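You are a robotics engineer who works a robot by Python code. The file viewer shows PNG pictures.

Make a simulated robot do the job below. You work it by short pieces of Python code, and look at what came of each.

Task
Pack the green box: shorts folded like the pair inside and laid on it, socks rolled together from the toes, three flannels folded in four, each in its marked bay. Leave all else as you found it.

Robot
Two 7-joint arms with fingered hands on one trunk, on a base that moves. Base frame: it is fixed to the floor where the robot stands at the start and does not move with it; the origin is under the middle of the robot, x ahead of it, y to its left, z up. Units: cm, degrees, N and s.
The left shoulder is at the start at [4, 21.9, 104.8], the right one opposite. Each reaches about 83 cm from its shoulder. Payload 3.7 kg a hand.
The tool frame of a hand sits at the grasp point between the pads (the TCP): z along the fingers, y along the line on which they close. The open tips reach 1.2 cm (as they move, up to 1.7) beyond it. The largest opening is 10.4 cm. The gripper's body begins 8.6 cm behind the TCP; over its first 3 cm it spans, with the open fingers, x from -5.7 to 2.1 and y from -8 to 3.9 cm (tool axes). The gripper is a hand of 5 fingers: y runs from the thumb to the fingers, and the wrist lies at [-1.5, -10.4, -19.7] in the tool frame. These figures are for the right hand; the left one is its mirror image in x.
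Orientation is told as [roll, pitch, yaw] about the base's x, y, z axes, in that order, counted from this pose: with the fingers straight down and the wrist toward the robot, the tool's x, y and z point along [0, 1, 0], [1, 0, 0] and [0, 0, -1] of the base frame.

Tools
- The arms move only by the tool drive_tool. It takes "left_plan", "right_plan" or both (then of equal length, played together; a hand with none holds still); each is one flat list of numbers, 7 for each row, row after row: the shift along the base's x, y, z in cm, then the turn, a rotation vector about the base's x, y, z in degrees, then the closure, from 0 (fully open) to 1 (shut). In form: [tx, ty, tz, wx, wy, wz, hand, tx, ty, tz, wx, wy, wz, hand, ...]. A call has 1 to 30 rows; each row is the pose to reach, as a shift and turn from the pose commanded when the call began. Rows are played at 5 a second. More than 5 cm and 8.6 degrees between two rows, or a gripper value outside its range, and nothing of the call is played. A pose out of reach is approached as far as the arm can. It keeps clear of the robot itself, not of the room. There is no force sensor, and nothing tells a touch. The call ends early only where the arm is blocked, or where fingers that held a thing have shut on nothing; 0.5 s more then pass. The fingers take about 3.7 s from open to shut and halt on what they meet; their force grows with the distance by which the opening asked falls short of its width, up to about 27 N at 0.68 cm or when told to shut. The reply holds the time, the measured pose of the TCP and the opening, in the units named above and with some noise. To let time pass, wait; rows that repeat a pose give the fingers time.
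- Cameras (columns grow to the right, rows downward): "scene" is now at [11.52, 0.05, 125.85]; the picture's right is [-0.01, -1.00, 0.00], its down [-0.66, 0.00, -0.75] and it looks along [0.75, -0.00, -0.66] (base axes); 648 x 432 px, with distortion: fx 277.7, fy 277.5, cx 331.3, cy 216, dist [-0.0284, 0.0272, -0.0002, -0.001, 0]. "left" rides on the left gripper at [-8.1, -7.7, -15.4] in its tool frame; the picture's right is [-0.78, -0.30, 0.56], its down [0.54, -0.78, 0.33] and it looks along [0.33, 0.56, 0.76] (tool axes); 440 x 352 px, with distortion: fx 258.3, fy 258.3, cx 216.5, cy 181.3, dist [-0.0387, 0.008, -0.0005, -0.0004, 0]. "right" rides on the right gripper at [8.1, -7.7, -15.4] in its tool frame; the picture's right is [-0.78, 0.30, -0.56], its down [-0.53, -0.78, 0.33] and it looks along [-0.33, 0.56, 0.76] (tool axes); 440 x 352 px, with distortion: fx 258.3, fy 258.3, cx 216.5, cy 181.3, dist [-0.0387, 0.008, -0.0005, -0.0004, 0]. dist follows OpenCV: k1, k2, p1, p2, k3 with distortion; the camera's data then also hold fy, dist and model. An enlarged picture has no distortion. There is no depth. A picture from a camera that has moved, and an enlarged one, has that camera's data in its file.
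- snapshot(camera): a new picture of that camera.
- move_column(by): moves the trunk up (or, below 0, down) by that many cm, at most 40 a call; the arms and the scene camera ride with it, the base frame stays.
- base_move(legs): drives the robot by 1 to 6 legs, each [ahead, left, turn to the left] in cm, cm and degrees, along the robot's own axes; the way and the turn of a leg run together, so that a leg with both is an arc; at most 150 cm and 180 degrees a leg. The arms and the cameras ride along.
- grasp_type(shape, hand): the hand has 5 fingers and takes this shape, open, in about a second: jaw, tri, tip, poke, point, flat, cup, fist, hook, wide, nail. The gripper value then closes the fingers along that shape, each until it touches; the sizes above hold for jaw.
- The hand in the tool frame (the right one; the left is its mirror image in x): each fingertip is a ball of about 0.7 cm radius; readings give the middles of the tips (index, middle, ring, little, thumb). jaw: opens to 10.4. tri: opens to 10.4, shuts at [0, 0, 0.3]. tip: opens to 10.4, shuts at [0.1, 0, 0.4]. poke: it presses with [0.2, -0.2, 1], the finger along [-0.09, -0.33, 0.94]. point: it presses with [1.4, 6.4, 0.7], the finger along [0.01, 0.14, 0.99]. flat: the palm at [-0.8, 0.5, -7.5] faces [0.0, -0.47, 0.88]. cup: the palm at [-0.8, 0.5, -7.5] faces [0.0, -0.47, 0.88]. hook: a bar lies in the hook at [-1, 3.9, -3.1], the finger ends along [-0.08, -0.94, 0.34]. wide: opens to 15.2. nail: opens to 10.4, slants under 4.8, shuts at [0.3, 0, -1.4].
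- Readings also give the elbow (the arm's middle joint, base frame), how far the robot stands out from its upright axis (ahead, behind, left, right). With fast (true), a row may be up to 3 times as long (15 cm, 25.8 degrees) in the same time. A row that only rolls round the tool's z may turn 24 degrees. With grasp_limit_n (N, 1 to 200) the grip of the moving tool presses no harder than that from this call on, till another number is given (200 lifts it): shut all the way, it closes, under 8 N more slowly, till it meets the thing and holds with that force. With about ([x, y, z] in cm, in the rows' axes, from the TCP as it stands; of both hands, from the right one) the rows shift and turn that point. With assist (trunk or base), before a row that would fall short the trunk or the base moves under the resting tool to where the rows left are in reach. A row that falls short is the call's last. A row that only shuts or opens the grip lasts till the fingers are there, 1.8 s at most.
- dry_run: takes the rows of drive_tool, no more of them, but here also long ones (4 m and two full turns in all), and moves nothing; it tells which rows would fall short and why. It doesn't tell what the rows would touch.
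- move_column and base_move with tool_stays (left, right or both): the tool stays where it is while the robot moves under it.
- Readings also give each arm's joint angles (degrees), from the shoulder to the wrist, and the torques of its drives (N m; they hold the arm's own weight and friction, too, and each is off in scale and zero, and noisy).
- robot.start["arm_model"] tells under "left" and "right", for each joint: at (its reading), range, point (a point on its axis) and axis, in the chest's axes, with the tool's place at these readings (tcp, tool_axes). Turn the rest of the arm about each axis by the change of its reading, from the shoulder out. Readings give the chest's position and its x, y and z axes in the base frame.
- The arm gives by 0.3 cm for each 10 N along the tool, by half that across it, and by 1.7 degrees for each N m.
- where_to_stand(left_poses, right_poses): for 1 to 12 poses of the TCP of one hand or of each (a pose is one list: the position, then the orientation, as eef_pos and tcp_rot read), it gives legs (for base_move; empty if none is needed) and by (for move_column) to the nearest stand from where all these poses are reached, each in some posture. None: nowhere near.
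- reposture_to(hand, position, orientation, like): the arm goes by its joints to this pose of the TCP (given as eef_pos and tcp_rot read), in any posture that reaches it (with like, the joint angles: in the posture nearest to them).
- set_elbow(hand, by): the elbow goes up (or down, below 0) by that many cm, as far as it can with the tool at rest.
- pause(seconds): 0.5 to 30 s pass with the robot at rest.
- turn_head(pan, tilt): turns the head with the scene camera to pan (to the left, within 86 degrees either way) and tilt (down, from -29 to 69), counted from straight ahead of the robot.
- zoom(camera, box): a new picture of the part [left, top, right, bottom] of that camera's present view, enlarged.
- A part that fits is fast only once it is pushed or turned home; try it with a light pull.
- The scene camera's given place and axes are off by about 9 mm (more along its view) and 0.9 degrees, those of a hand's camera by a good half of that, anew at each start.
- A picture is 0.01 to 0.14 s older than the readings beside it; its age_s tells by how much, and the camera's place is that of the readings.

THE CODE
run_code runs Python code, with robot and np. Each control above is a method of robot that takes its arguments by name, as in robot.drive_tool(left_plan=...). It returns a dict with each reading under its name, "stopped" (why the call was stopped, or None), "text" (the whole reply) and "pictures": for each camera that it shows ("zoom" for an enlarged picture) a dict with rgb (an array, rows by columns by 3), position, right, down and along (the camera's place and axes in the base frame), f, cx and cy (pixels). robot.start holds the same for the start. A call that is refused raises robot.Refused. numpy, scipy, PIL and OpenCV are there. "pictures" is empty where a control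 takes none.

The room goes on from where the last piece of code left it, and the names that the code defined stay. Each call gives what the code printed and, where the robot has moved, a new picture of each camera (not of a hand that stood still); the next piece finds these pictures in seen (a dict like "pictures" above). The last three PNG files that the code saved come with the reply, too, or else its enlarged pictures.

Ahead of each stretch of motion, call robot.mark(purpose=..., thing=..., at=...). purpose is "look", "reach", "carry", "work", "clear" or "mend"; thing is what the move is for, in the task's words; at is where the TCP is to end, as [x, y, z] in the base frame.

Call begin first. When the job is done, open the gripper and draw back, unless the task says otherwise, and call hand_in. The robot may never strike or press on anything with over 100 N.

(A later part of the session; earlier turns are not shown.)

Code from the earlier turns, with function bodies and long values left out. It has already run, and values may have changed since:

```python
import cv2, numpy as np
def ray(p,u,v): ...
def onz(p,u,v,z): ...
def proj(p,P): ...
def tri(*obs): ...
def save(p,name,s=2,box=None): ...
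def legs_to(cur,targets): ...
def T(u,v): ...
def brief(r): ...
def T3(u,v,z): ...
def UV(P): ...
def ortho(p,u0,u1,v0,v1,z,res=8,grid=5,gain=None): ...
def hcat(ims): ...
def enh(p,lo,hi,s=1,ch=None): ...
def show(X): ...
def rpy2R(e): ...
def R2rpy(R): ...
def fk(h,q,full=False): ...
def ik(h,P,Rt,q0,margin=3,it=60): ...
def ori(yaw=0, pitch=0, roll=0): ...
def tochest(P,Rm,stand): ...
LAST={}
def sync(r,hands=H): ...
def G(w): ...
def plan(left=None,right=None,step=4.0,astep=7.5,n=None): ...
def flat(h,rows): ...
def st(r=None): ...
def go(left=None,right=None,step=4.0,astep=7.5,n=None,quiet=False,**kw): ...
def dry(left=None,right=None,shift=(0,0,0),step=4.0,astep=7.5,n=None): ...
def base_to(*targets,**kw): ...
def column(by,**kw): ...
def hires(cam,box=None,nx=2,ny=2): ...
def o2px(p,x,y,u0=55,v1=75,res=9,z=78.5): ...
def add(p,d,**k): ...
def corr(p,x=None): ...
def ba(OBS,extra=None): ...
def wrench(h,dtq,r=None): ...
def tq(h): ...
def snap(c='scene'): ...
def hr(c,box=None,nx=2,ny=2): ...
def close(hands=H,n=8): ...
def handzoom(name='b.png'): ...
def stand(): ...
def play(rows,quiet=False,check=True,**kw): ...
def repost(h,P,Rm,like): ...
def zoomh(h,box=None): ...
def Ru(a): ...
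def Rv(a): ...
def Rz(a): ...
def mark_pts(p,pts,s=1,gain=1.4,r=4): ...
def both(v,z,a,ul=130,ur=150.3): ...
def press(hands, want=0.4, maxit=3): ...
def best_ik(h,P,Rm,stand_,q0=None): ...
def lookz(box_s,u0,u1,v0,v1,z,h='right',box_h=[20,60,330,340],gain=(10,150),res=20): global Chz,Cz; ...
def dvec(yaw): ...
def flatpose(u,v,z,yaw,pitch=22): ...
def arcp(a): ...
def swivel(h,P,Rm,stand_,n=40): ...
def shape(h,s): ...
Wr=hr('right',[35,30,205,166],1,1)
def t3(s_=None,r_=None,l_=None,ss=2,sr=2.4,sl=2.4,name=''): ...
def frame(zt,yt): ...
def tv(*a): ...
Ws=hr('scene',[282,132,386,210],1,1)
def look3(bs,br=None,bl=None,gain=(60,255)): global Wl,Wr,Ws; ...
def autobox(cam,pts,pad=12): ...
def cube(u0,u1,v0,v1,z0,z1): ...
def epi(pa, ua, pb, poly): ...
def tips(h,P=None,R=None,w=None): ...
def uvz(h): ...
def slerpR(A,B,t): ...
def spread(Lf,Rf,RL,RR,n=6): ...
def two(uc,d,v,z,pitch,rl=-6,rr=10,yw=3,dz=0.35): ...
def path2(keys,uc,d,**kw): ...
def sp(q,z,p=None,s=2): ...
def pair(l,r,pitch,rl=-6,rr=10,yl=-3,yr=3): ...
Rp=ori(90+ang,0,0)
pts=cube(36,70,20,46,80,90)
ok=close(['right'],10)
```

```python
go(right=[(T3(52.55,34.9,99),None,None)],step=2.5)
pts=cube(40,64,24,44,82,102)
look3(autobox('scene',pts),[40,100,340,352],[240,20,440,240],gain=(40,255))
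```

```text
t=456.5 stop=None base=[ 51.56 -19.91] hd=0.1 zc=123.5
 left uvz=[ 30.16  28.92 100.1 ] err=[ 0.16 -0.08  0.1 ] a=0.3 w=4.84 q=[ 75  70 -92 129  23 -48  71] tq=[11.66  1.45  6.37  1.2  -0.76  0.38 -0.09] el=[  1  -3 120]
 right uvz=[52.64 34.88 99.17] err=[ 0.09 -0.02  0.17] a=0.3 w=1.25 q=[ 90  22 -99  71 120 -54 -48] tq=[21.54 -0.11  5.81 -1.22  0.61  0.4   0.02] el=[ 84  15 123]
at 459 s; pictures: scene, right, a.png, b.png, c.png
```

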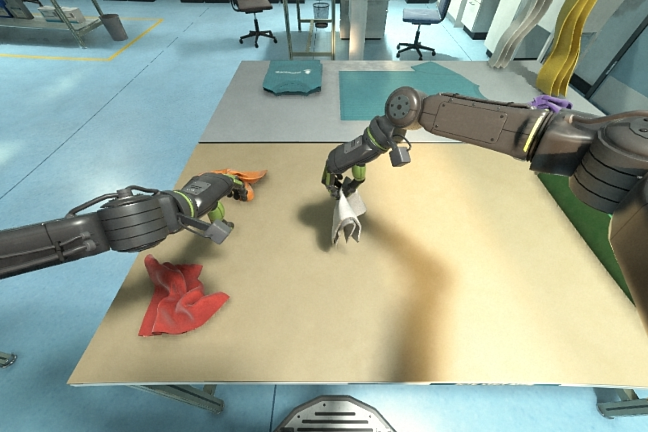

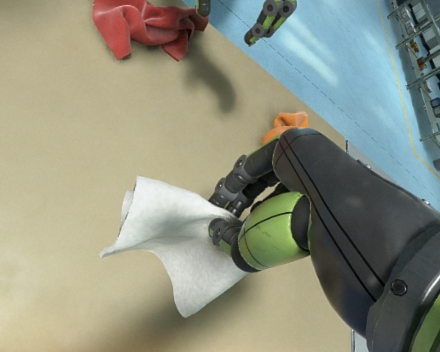

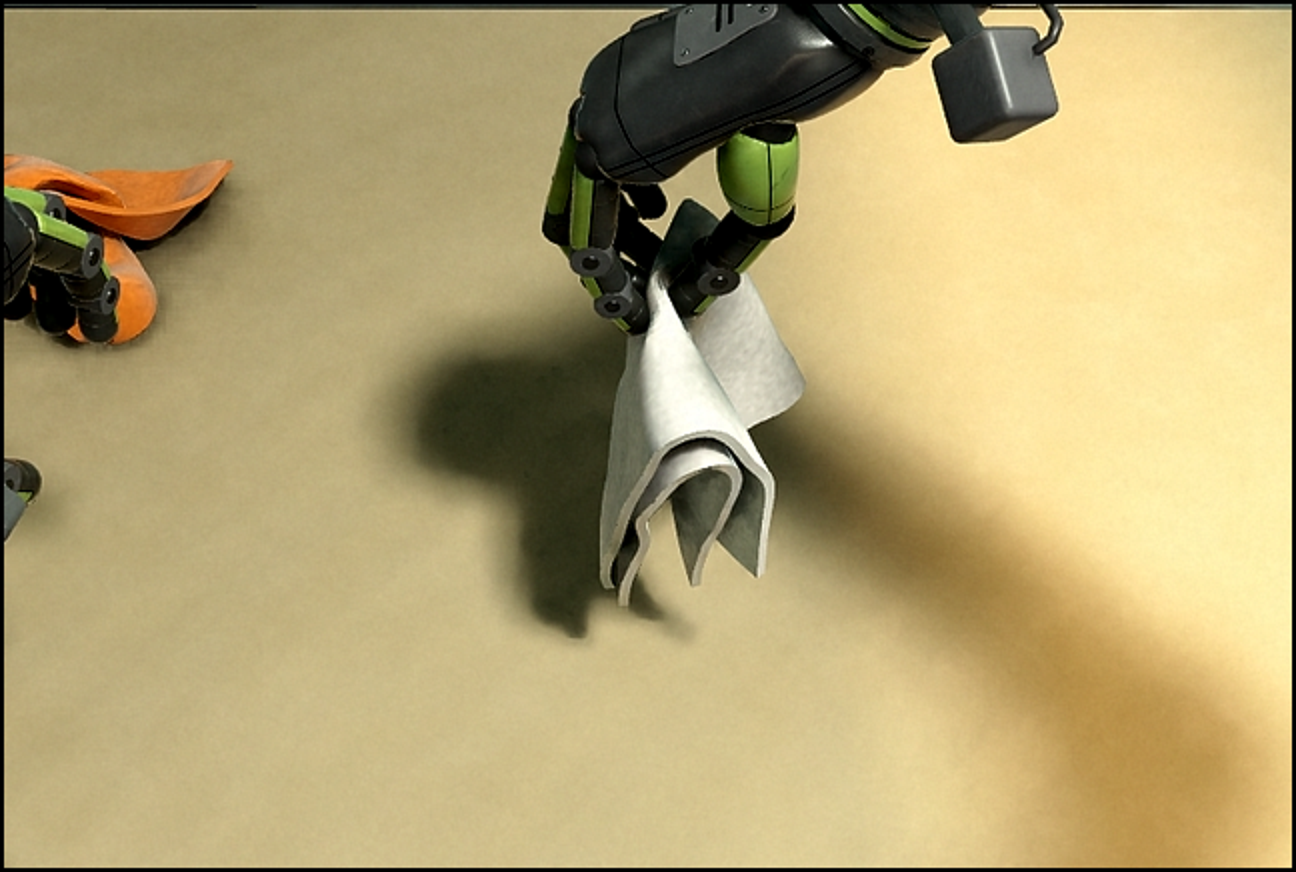

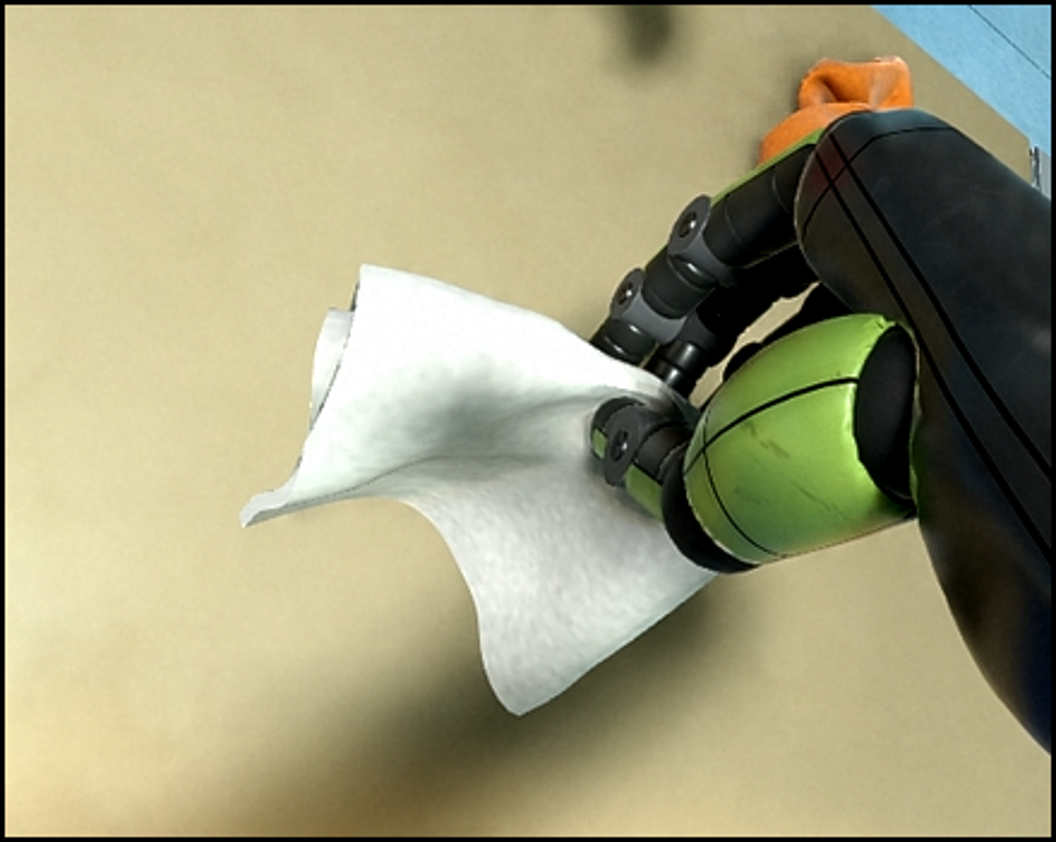

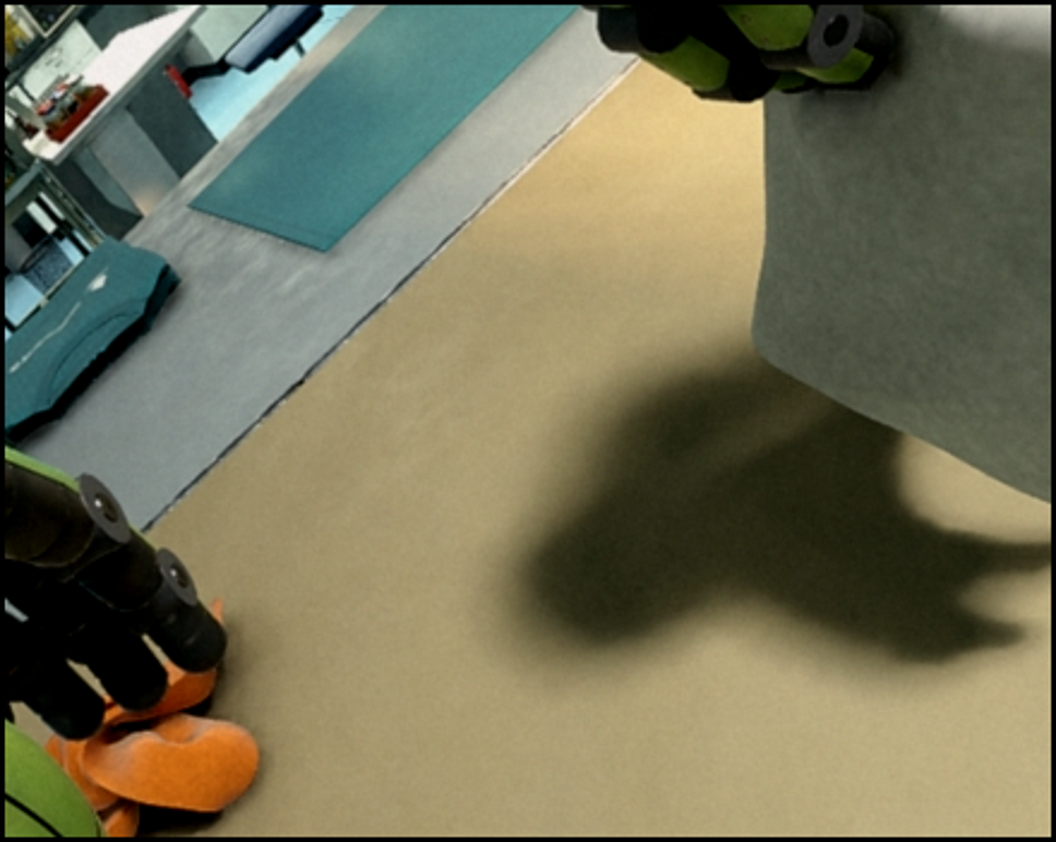

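```python
print([ (k,LAST[k]) for k in LAST if 'stand' in k])
robot.mark(purpose='carry',thing='white flannel to the flannels bay',at=list(T3(151.3,58.5,83.5)))
go(left=[(T3(32,29,104),ori(-15,20,0),G(5))],right=[(T3(71,34,104),ori(0,8,0),None)],step=3,astep=7)
base_to((122,-21,0),(131,-17,0));st()
S=snap('scene');pts=cube(118,165,25,68,80,104)
look3(autobox('scene',pts),[0,0,440,352],None,gain=(10,230))
```

```text
[('stands out', [61.0, 29.0, 58.0, 39.0])]
t=462.2 stop=None base=[ 51.56 -19.91] hd=0.1 zc=123.3
 left uvz=[ 32.21  28.92 104.11] err=[ 0.21 -0.08  0.11] a=0.1 w=4.84 q=[ 81  67 -89 131  31 -55  68] tq=[11.32  0.96  6.5   1.29 -0.91  0.38  0.04] el=[  1  -1 121]
 right uvz=[ 71.05  33.95 104.03] err=[ 0.05 -0.05  0.03] a=0.1 w=0.70 q=[ 112   50 -119  116   50  -58   82] tq=[15.9  -1.8   5.55 -1.79 -1.06  0.02  0.03] el=[ 96   5 130]
t=467.8 stop=None base=[129.89 -15.79] hd=1.0 zc=123.3
 left uvz=[110.12  32.32 104.15] err=[0. 0. 0.] a=0.0 w=4.84 q=[ 81  67 -89 131  31 -55  68] tq=[11.52  0.84  6.41  1.18 -0.91  0.29  0.05] el=[ 79   1 121]
 right uvz=[148.92  37.95 103.94] err=[0. 0. 0.] a=0.0 w=0.70 q=[ 112   50 -119  115   51  -58   82] tq=[16.71 -1.36  5.65 -1.44 -1.09  0.    0.02] el=[174  10 130]
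at 469 s; pictures: scene, right, left, a.png, b.png
```

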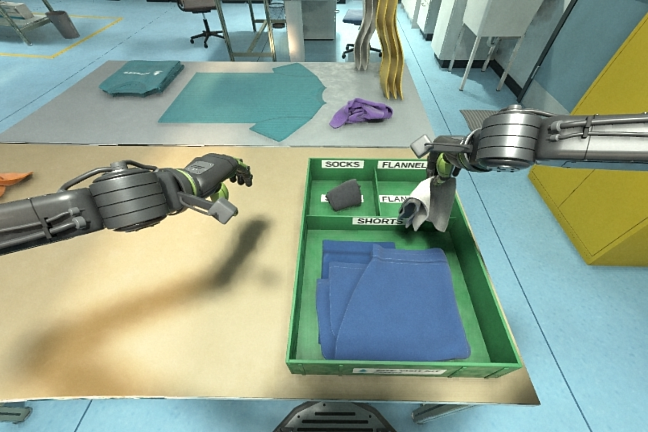

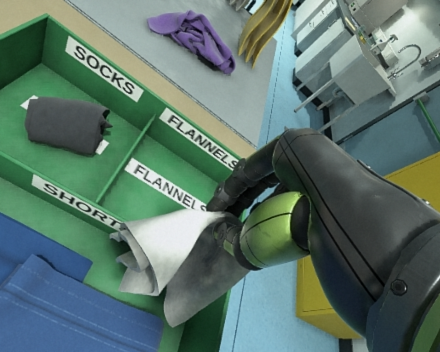

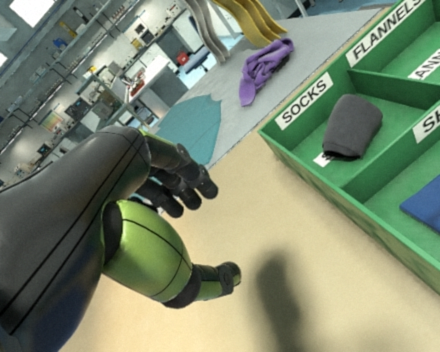

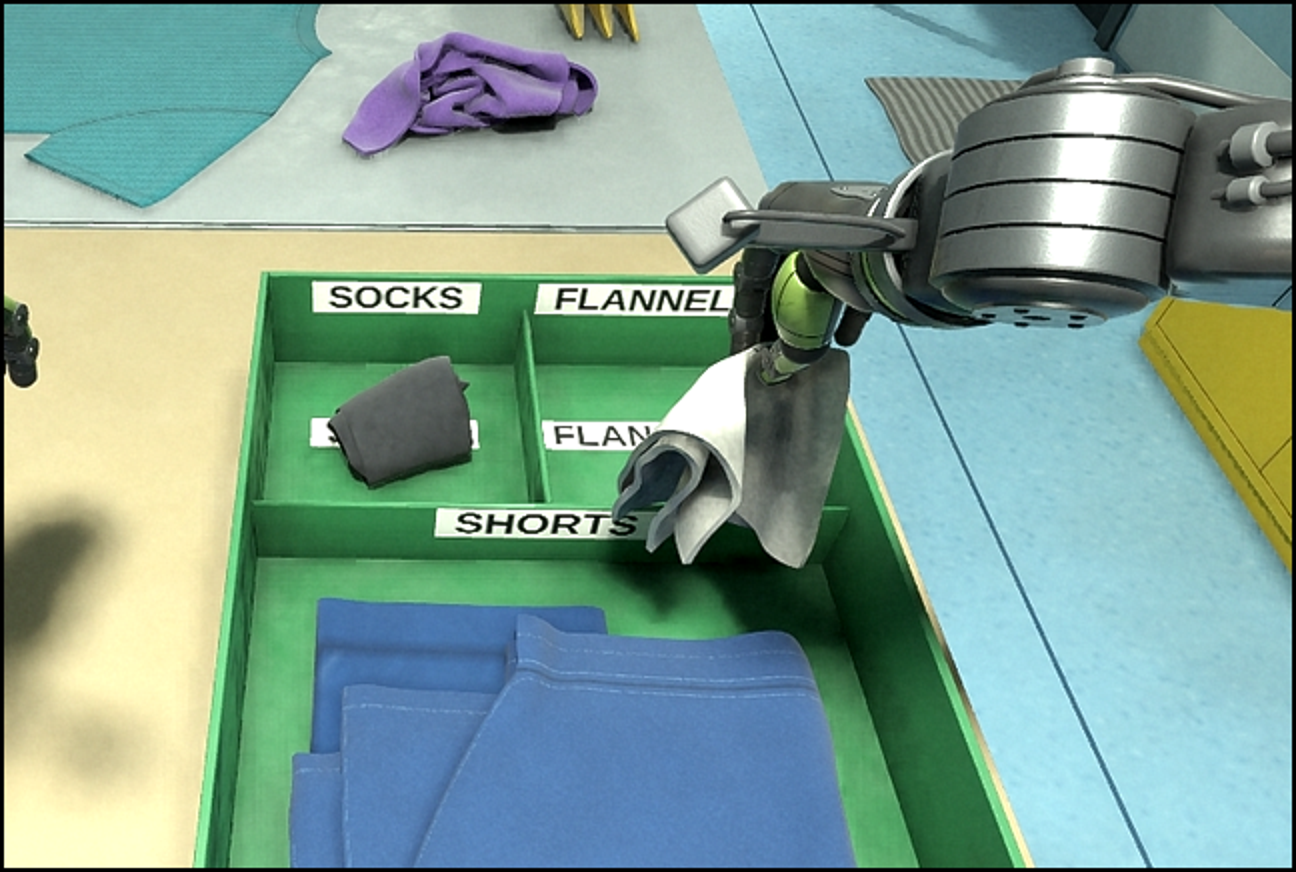

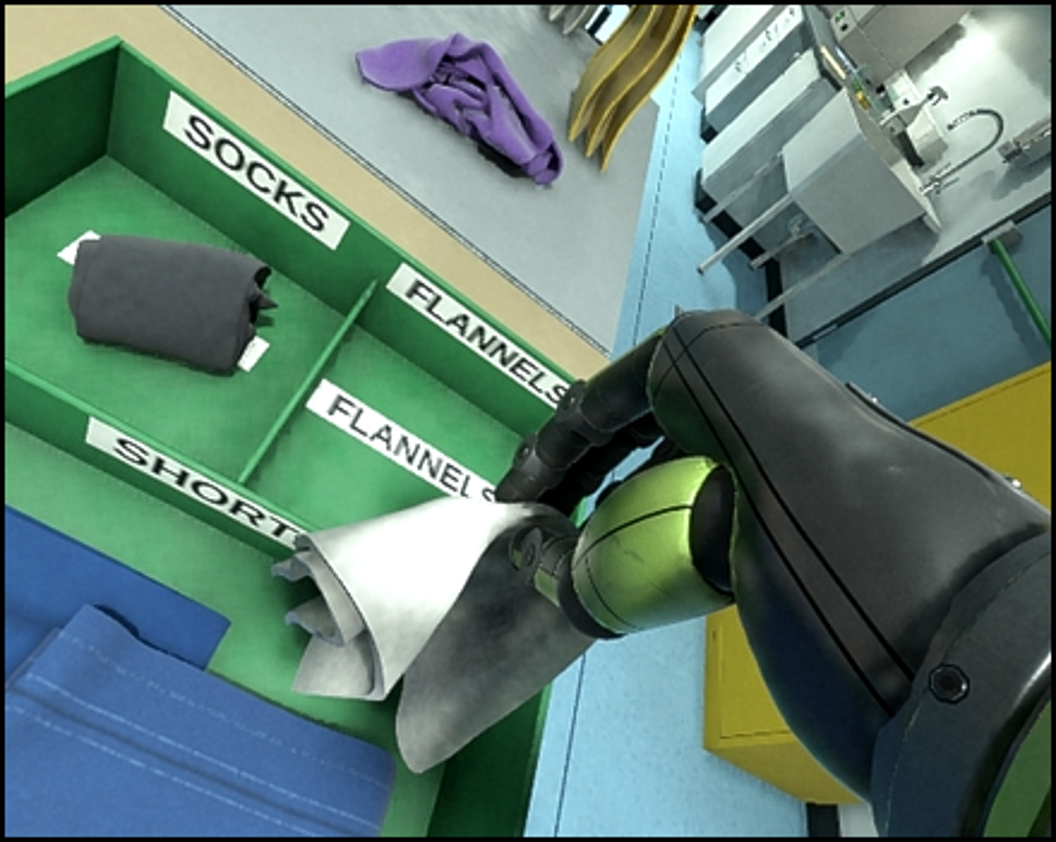

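```python
t3((546,503),(243,482),name='subdiv near');t3((526,312),(377,283),name='subdiv far');t3((265,273),(118,38),name='rim far left')
print(sp((850,510),86.6),sp((546,503),86.6),sp((526,312),86.6))
t3((803,567),(415,772),name='hem right');t3((686,563),(293,690),name='hem top-left')
t3((660,432),(303,535),name='ridge left')
KB=[(T3(151.3,41,99.5),ori(0,4,0),None),(T3(151.3,47,95.5),ori(0,0,0),None),(T3(151.3,52,91),ori(0,0,0),None),(T3(151.3,56,86.5),ori(0,0,0),None),(T3(151.3,58.5,83.5),ori(0,0,0),None)]
dry(right=KB)
```

```text
subdiv near [141.2   44.16  85.48] [0.05, 0.05]
subdiv far [140.94  61.94  87.47] [0.08, 0.08]
rim far left [120.6   63.22  89.88] [0.1, 0.1]
[161.25  43.07] [140.93  43.24] [141.1  63.1]
hem right [153.37  32.89  93.42] [0.24, 0.24]
hem top-left [147.41  34.02  92.23] [0.08, 0.08]
ridge left [143.69  35.28 102.01] [0.48, 0.48]
9 rows: right hand would fall short: row 9 (row 9: the arm is stretched; short by 1.7 cm and 0.0 degrees; the last pose is in reach with the trunk moved by -5.0 cm; with assist the robot looks for a place from which the rows are in reach)
right fingertips at the last pose, as now bent (base frame): [[206.4, 33.3, 83.2], [208.2, 33.5, 83.1], [209.8, 32.7, 83.5], [211.2, 32.4, 84.8], [207.4, 31.6, 83.6]]
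at 469 s; pictures: scene
```

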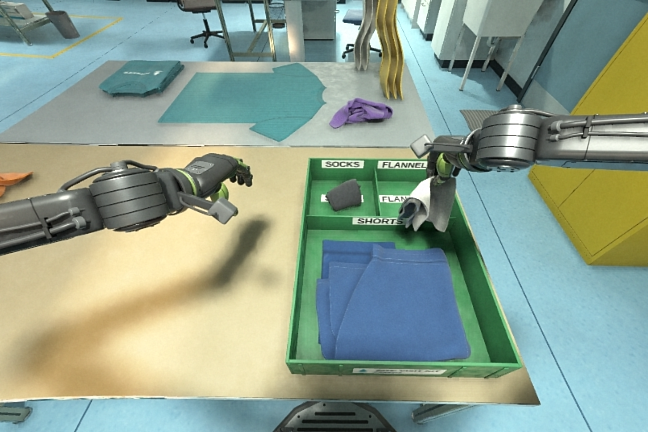

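```python
KB=[(T3(151.0,42,97.5),ori(0,4,0),None),(T3(151.2,46.5,95.0),ori(0,2,0),None),(T3(151.3,51.5,91.5),ori(0,2,0),None),(T3(151.3,55.5,87.5),ori(0,4,0),None),(T3(151.3,57.7,84),ori(0,7,0),None)]
dry(right=KB)
robot.mark(purpose='carry',thing='white flannel into the flannels bay',at=list(T3(151.3,57.7,84)))
go(right=KB[:4],step=2.2)
pts=cube(138,164,40,66,80,92)
look3(autobox('scene',pts),[40,120,340,352],None,gain=(10,230))
```

```text
10 rows: every row is in reach
right fingertips at the last pose, as now bent (base frame): [[206.3, 32.5, 83.8], [208.1, 32.8, 83.8], [209.7, 31.9, 84.1], [211.1, 31.5, 85.4], [207.3, 30.8, 84.0]]
t=473.1 stop=None base=[129.86 -15.8 ] hd=1.0 zc=123.4
 left uvz=[109.88  32.25 104.11] err=[-0.24 -0.06 -0.04] a=0.2 w=4.84 q=[ 81  67 -89 131  31 -55  68] tq=[11.09  0.16  6.47  1.09 -0.93  0.26  0.01] el=[ 79   1 121]
 right uvz=[151.2   55.51  87.59] err=[-0.1   0.01  0.09] a=0.2 w=0.66 q=[  84   23 -118   48   74  -29   48] tq=[23.4   1.18  3.6  -2.79 -0.5   0.57 -0.03] el=[162  18 119]
at 473 s; pictures: scene, right, a.png, b.png
```

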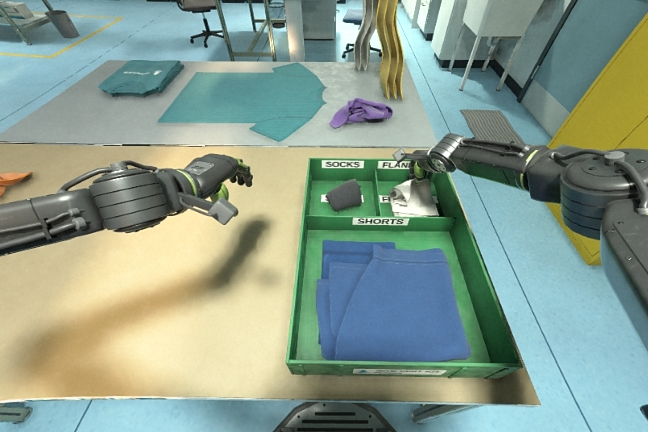

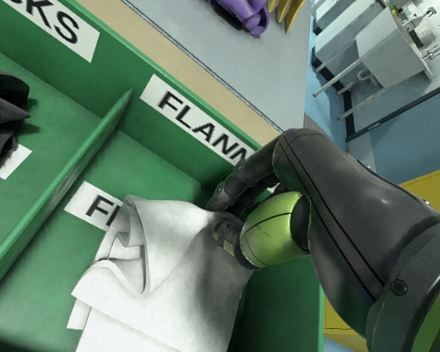

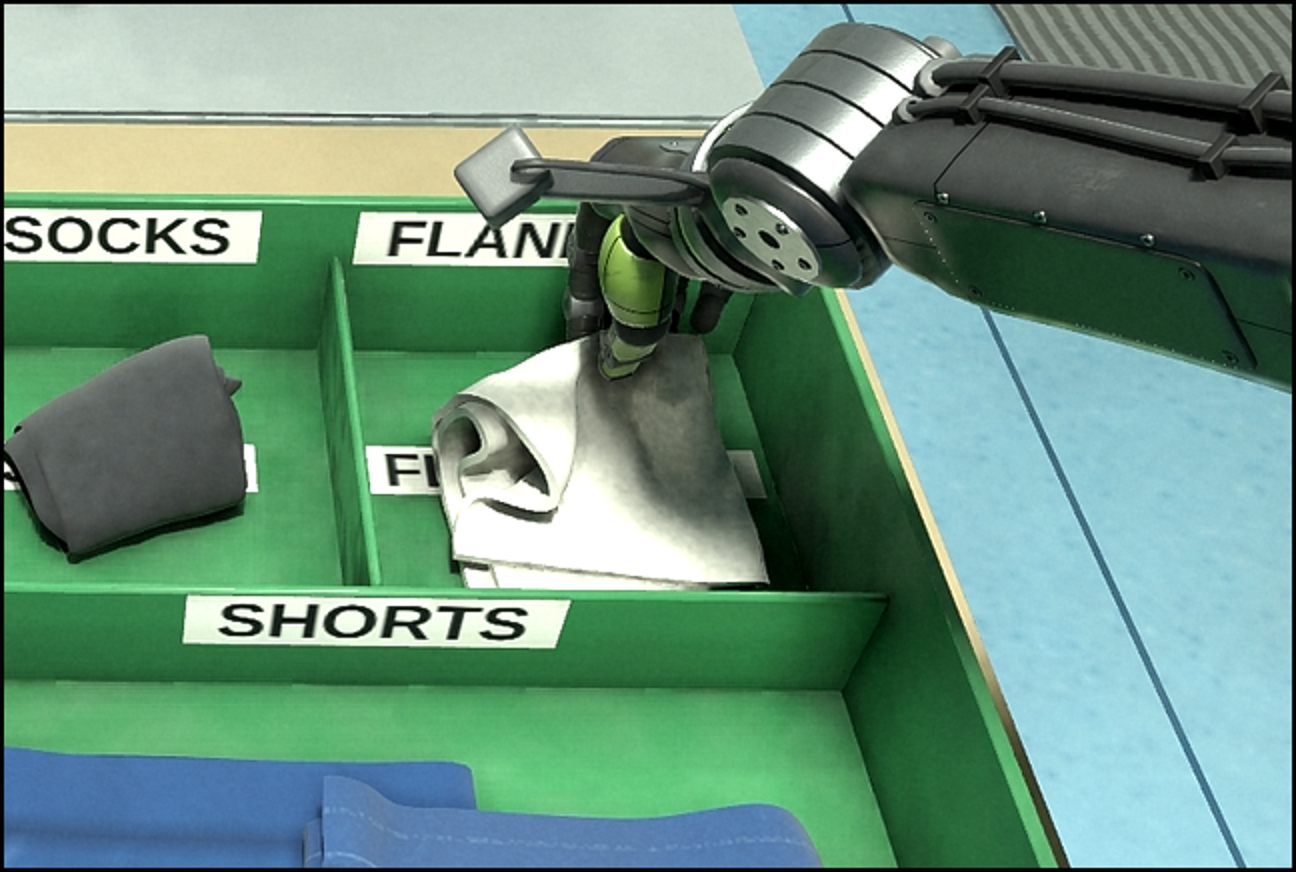

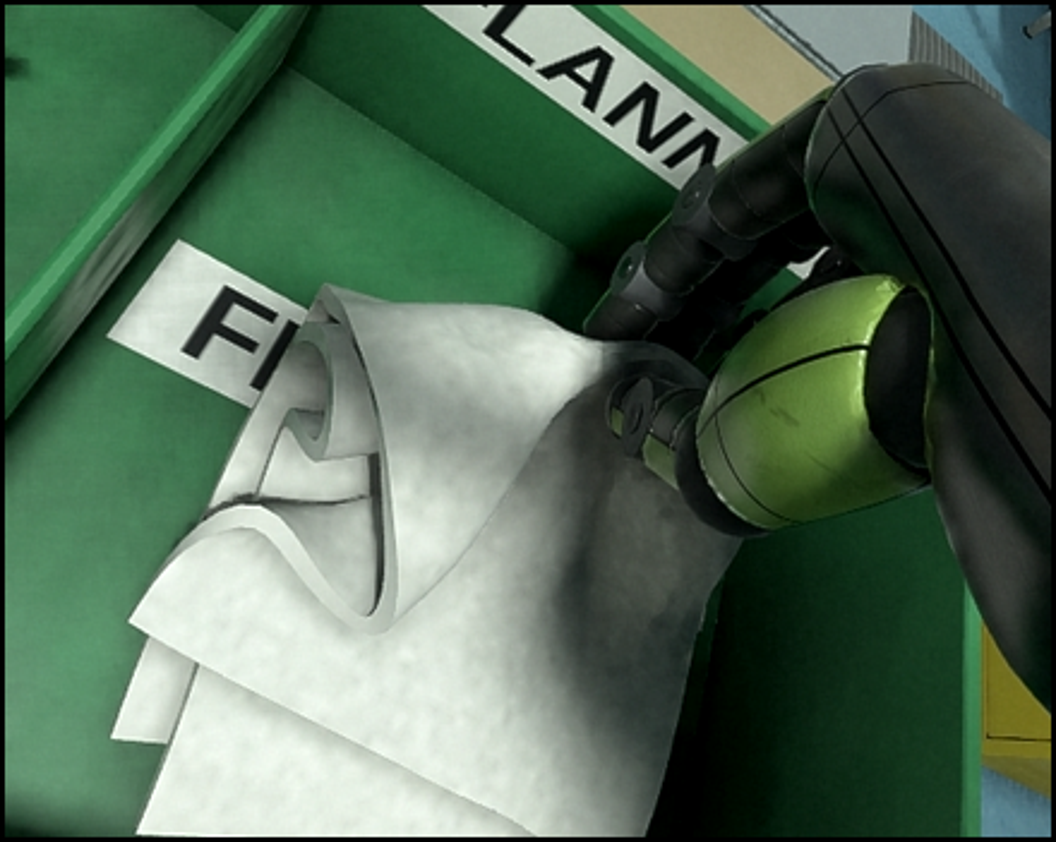

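```python
print('far wall foot',sp((287,68),80.9,Wr,2.4),sp((560,243),80.9,Wr,2.4),'rim',sp((590,8),89.6,Wr,2.4),sp((745,135),89.6,Wr,2.4))
t3((455,557),(130,622),name='top layer corner');t3((462,588),(112,739),name='2nd');t3((553,510),(380,628),name='pleat');t3((437,412),(322,285),name='ridge end')
print(sp((766,581),82),sp((702,337),87))
dry(right=[(T3(151.3,58.3,85.5),ori(0,0,8),None),(T3(151.3,58.6,83.3),ori(0,-3,10),None)])
```

```text
far wall foot [141.33  62.95] [151.24  63.23] rim [146.51  62.94] [151.65  62.85]
top layer corner [145.46  48.54  82.4 ] [0.05, 0.05]
2nd [145.91  46.78  82.38] [0.3, 0.3]
pleat [149.63  49.95  83.95] [0.01, 0.01]
ridge end [145.2   55.98  83.87] [0.13, 0.13]
[158.8  47.8] [156.74  57.72]
3 rows: right hand would fall short: row 2, 3 (row 2: the arm is stretched; short by 0.7 cm and 2.0 degrees; the last pose is in reach with the trunk moved by -15.0 cm; with assist the robot looks for a place from which the rows are in reach)
right fingertips at the last pose, as now bent (base frame): [[206.5, 33.4, 83.0], [208.1, 33.5, 82.6], [209.7, 32.8, 82.8], [211.4, 32.5, 83.8], [207.4, 31.7, 83.3]]
at 473 s; pictures: scene
```

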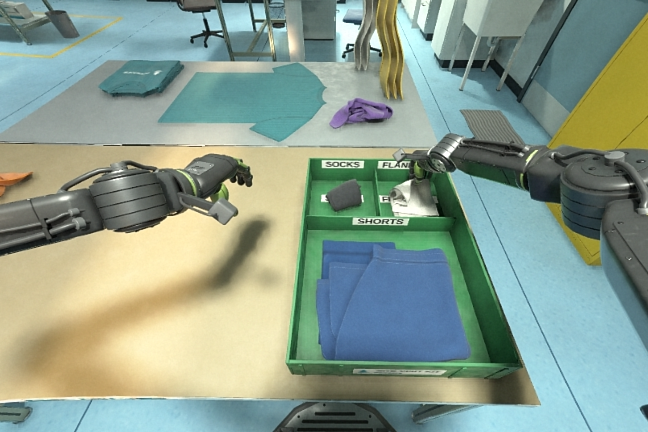

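```python
go(right=[(T3(151.3,57.8,86),ori(-8,5,6),None),(T3(151.4,58.2,83.8),ori(-14,7,8),None)],step=1.5,astep=5)
look3(autobox('scene',pts),[40,120,340,352],None,gain=(10,230))
```

```text
t=474.2 stop=None base=[129.86 -15.8 ] hd=1.0 zc=123.4
 left uvz=[109.85  32.21 104.12] err=[-0.27 -0.11 -0.03] a=0.2 w=4.84 q=[ 81  67 -89 131  31 -55  68] tq=[11.85  0.39  6.47  0.78 -0.84  0.46 -0.03] el=[ 79   1 121]
 right uvz=[151.22  58.34  84.02] err=[-0.18  0.14  0.22] a=0.3 w=0.66 q=[  75   15 -116   30   72  -24   60] tq=[20.88  1.14  1.42 -2.38 -0.35  0.29 -0.04] el=[158  19 115]
at 474 s; pictures: scene, right, a.png, b.png
```

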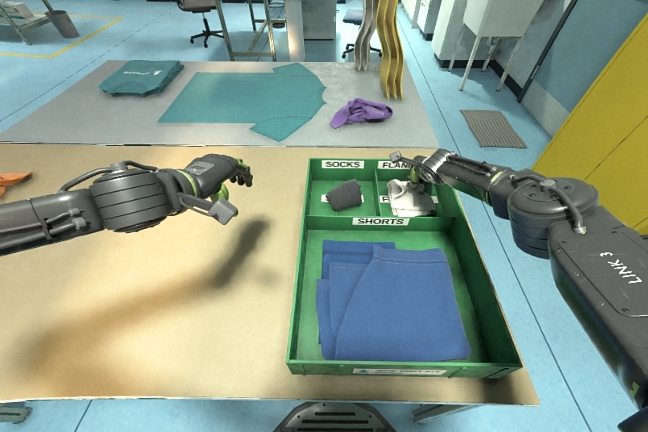

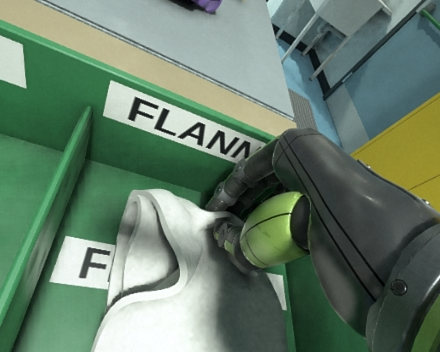

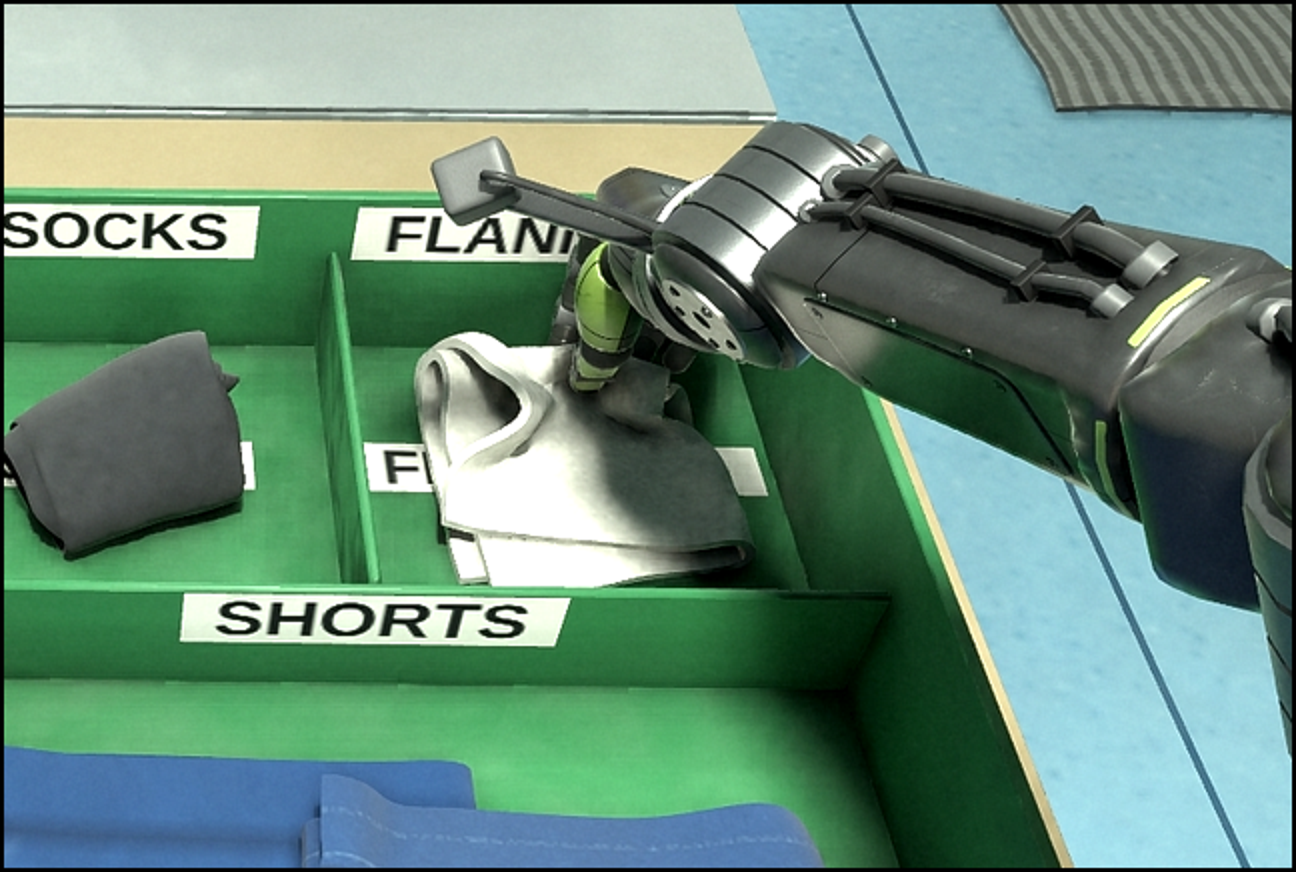

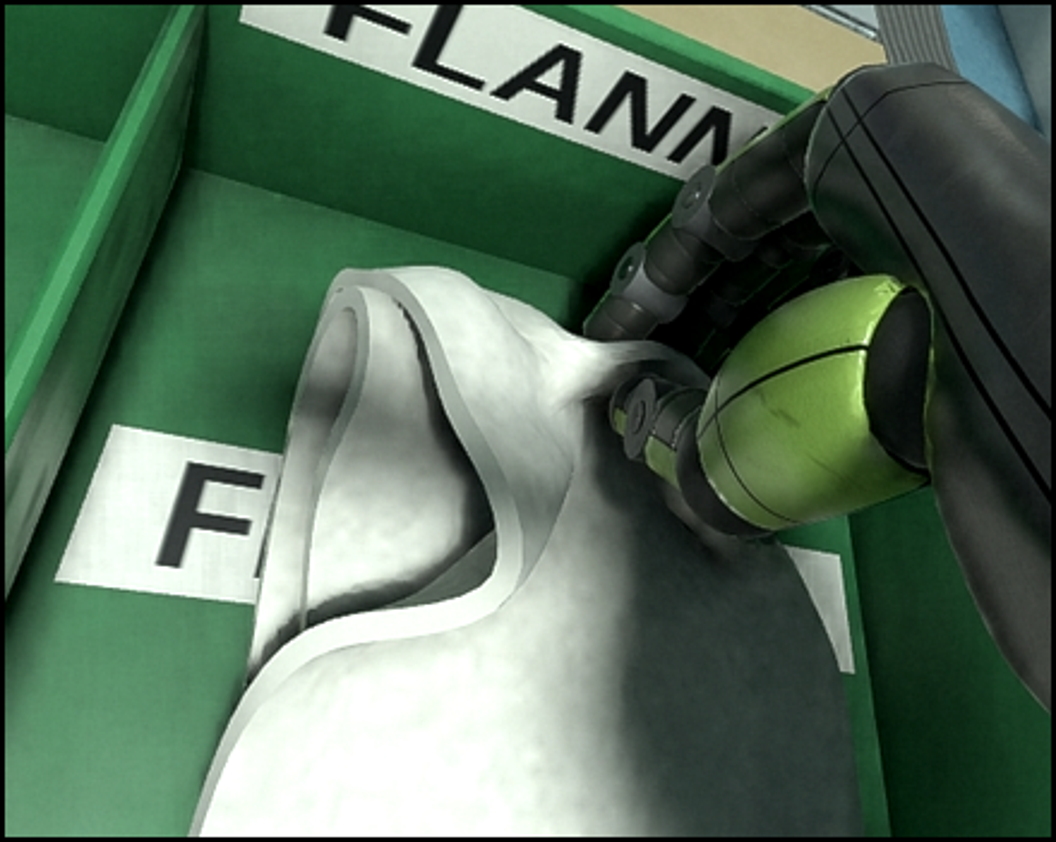

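```python
robot.mark(purpose='clear',thing='white flannel in the flannels bay',at=list(T3(152,53,94)))
go(right=[(T3(151.4,57.6,84.0),None,G(3.0)),(T3(151.6,56.8,88),ori(-8,7,6),G(3.5)),(T3(153,52.5,95),ori(0,8,4),G(4.5))],step=[1,2,3],n=[5,0,0])
look3(autobox('scene',pts),[40,120,340,352],None,gain=(10,230))
```

```text
t=477.0 stop=None base=[129.86 -15.8 ] hd=1.0 zc=123.3
 left uvz=[109.92  32.27 104.1 ] err=[-0.21 -0.05 -0.05] a=0.2 w=4.84 q=[ 81  67 -89 131  32 -55  68] tq=[12.11  0.29  6.54  0.79 -0.88  0.35 -0.05] el=[ 79   1 121]
 right uvz=[152.9   52.51  95.07] err=[-0.1   0.01  0.07] a=0.3 w=4.45 q=[  97   36 -123   72   63  -29   65] tq=[21.14 -0.18  4.59 -2.78 -0.41  0.39 -0.06] el=[168  16 125]
at 477 s; pictures: scene, right, a.png, b.png
```

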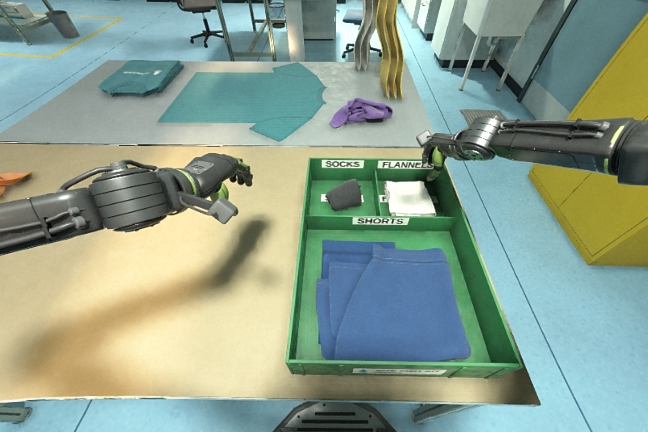

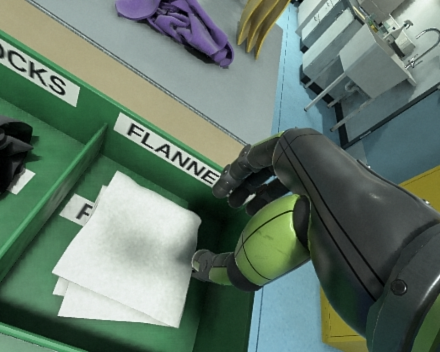

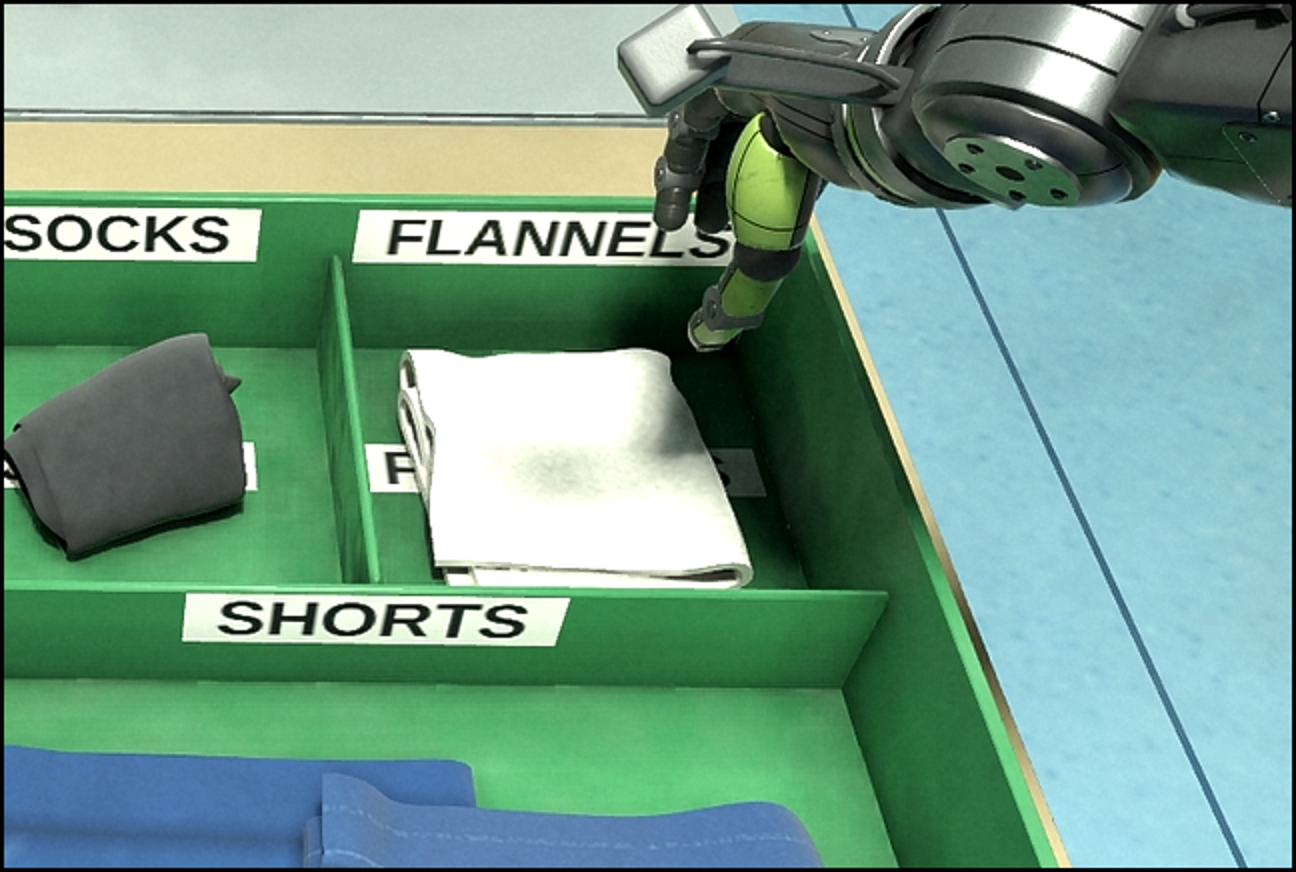

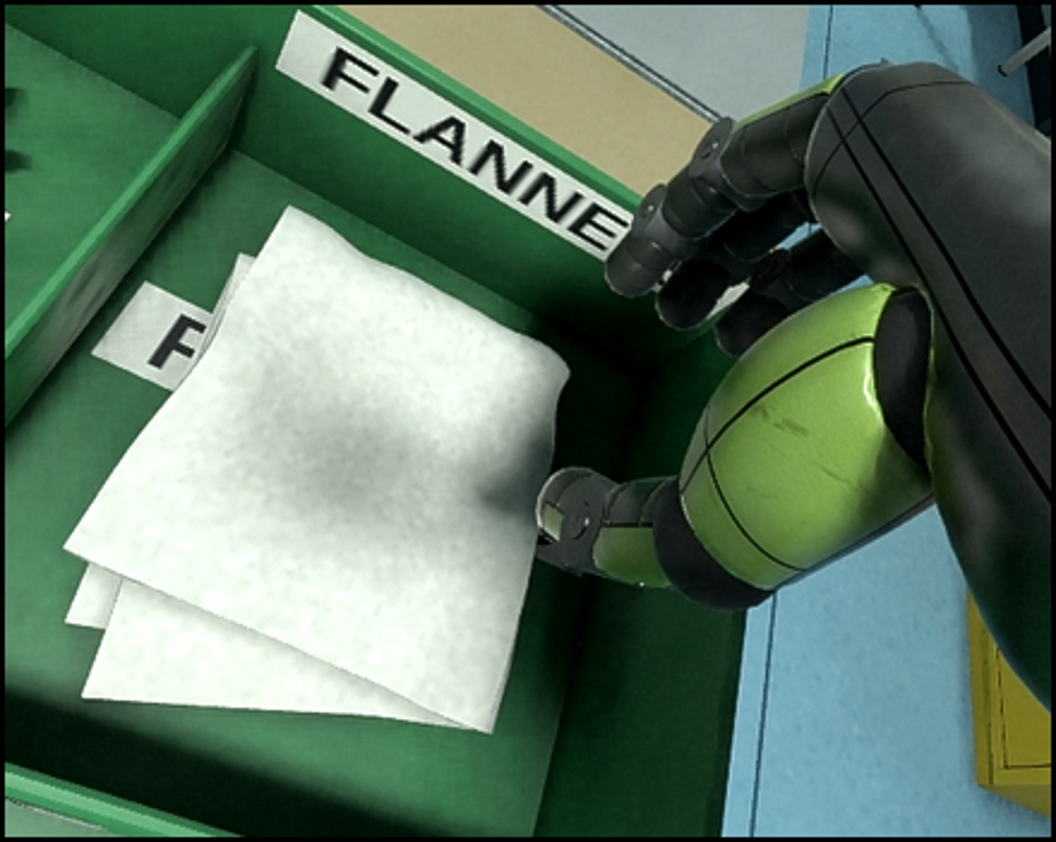

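```python
hcat([ortho(Wr,140,163,42,65,82.2,res=26,gain=(10,240)),ortho(Ws,140,163,42,65,82.2,res=26,gain=(60,255))]).save('a.png')
for n,q,z in [('top',(65,547),82.5),('2',(66,622),81.8),('3',(82,697),82),('fold near',(492,733),82.5),('far l',(290,207),83),('far r',(568,372),83)]: print(n,sp(q,z,Wr,2.4))
enh(hr('scene',autobox('scene',cube(141,161,43,63,81,85),4),1,1),120,255,2).save('b.png')
```

```text
top [144.56  48.19]
2 [145.59  46.74]
3 [146.91  45.32]
fold near [157.85  47.93]
far l [144.41  60.68]
far r [156.41  60.34]
at 477 s; pictures: a.png, b.png
```

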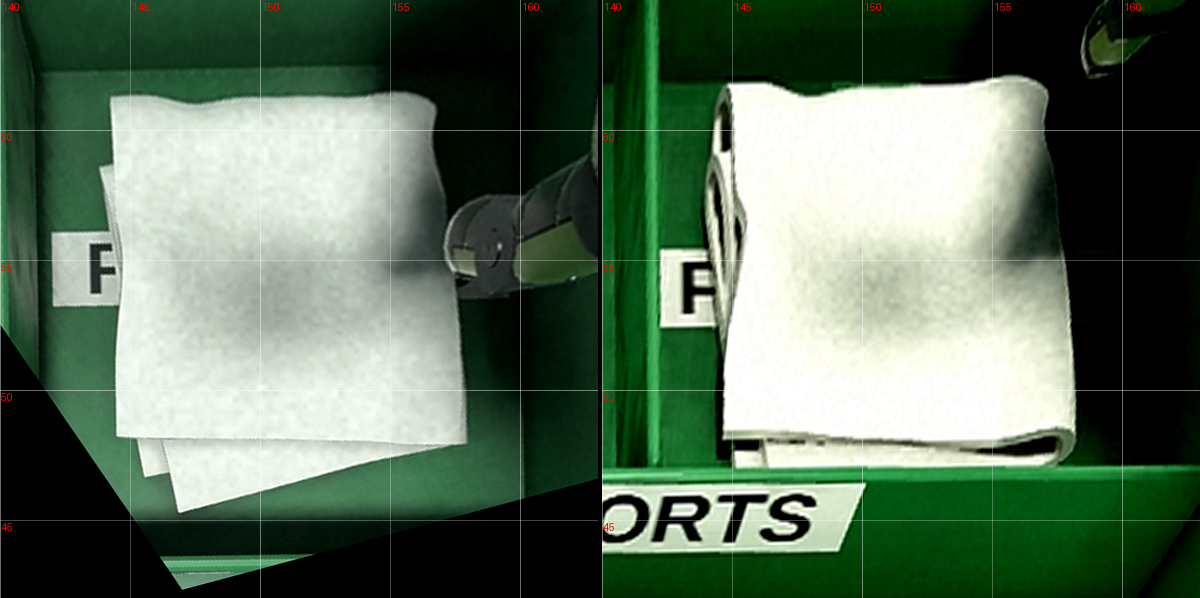

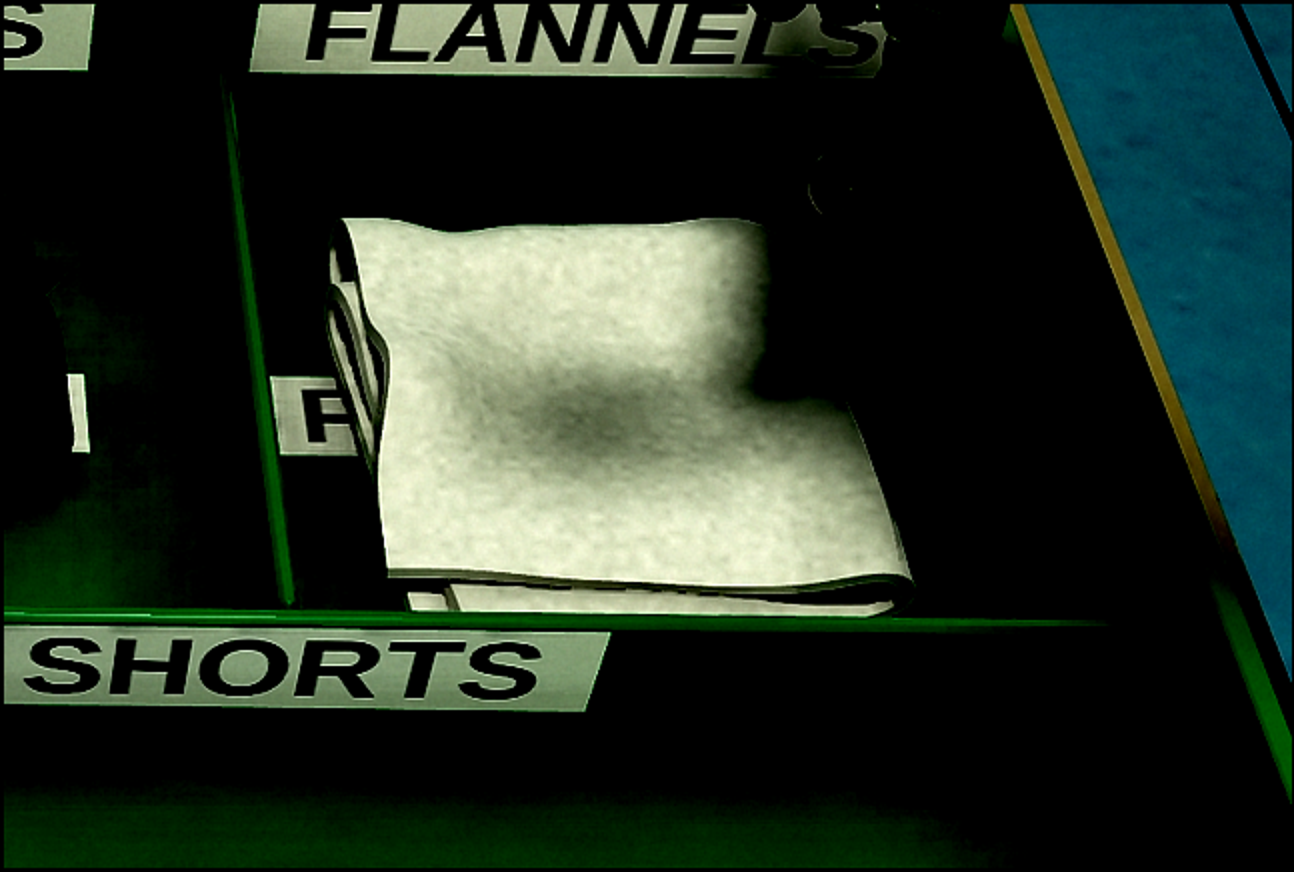

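```python
Rk=ori(84,0,0);off=Rk@np.array([0.2,-0.2,0]);P0=T3(147.9,46.3,0)-off
def zz(P,z): return np.array([P[0],P[1],z])
dry(right=[(T3(149.5,48,92),ori(60,4,0),None),(zz(P0,86),Rk,None),(zz(P0,82.1),Rk,None),(zz(P0+tv(-0.6,3,0),82.1),Rk,None)])
```

```text
14 rows: right hand would fall short: row 13, 14 (row 13: joint 4 at its end (1 is at the shoulder); short by 3.4 cm and 0.0 degrees; no clear posture reaches the last pose from here; it does with the base 10.0 cm ahead and 0.0 to the left; it does with the tool turned by [29.0, -7.0, 0.0] degrees about the base axes; with assist the robot looks for a place from which the rows are in reach)
right fingertips at the last pose, as now bent (base frame): [[198.5, 23.9, 81.8], [198.9, 25.5, 81.8], [199.3, 27.2, 82.2], [199.4, 28.7, 83.4], [204.4, 23.1, 81.9]]
at 477 s; pictures: scene
```

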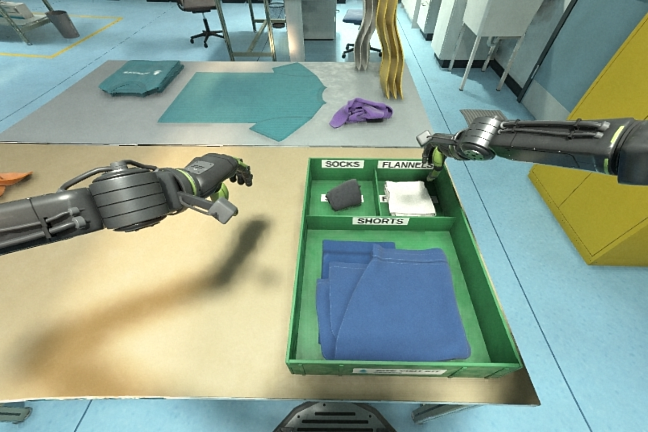

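```python
Rk=ori(80,0,0);off=Rk@np.array([0.2,-0.2,0]);P0=T3(147.9,46.3,0)-off
for dz in(-8,-13):
    dry(right=[(T3(149.5,48,92),ori(60,4,0),None),(zz(P0,86),Rk,None),(zz(P0,82.1),Rk,None),(zz(P0+tv(-0.6,3,0),82.1),ori(72,0,0),None)],shift=(0,0,dz))
```

```text
14 rows: every row is in reach
right fingertips at the last pose, as now bent (base frame): [[198.6, 24.5, 89.8], [199.3, 26.1, 89.8], [200.0, 27.6, 90.2], [200.5, 29.0, 91.4], [204.2, 22.5, 89.9]]
14 rows: every row is in reach
right fingertips at the last pose, as now bent (base frame): [[198.6, 24.5, 94.8], [199.3, 26.1, 94.8], [200.0, 27.6, 95.2], [200.5, 29.0, 96.4], [204.2, 22.5, 94.9]]
at 477 s; pictures: scene
```

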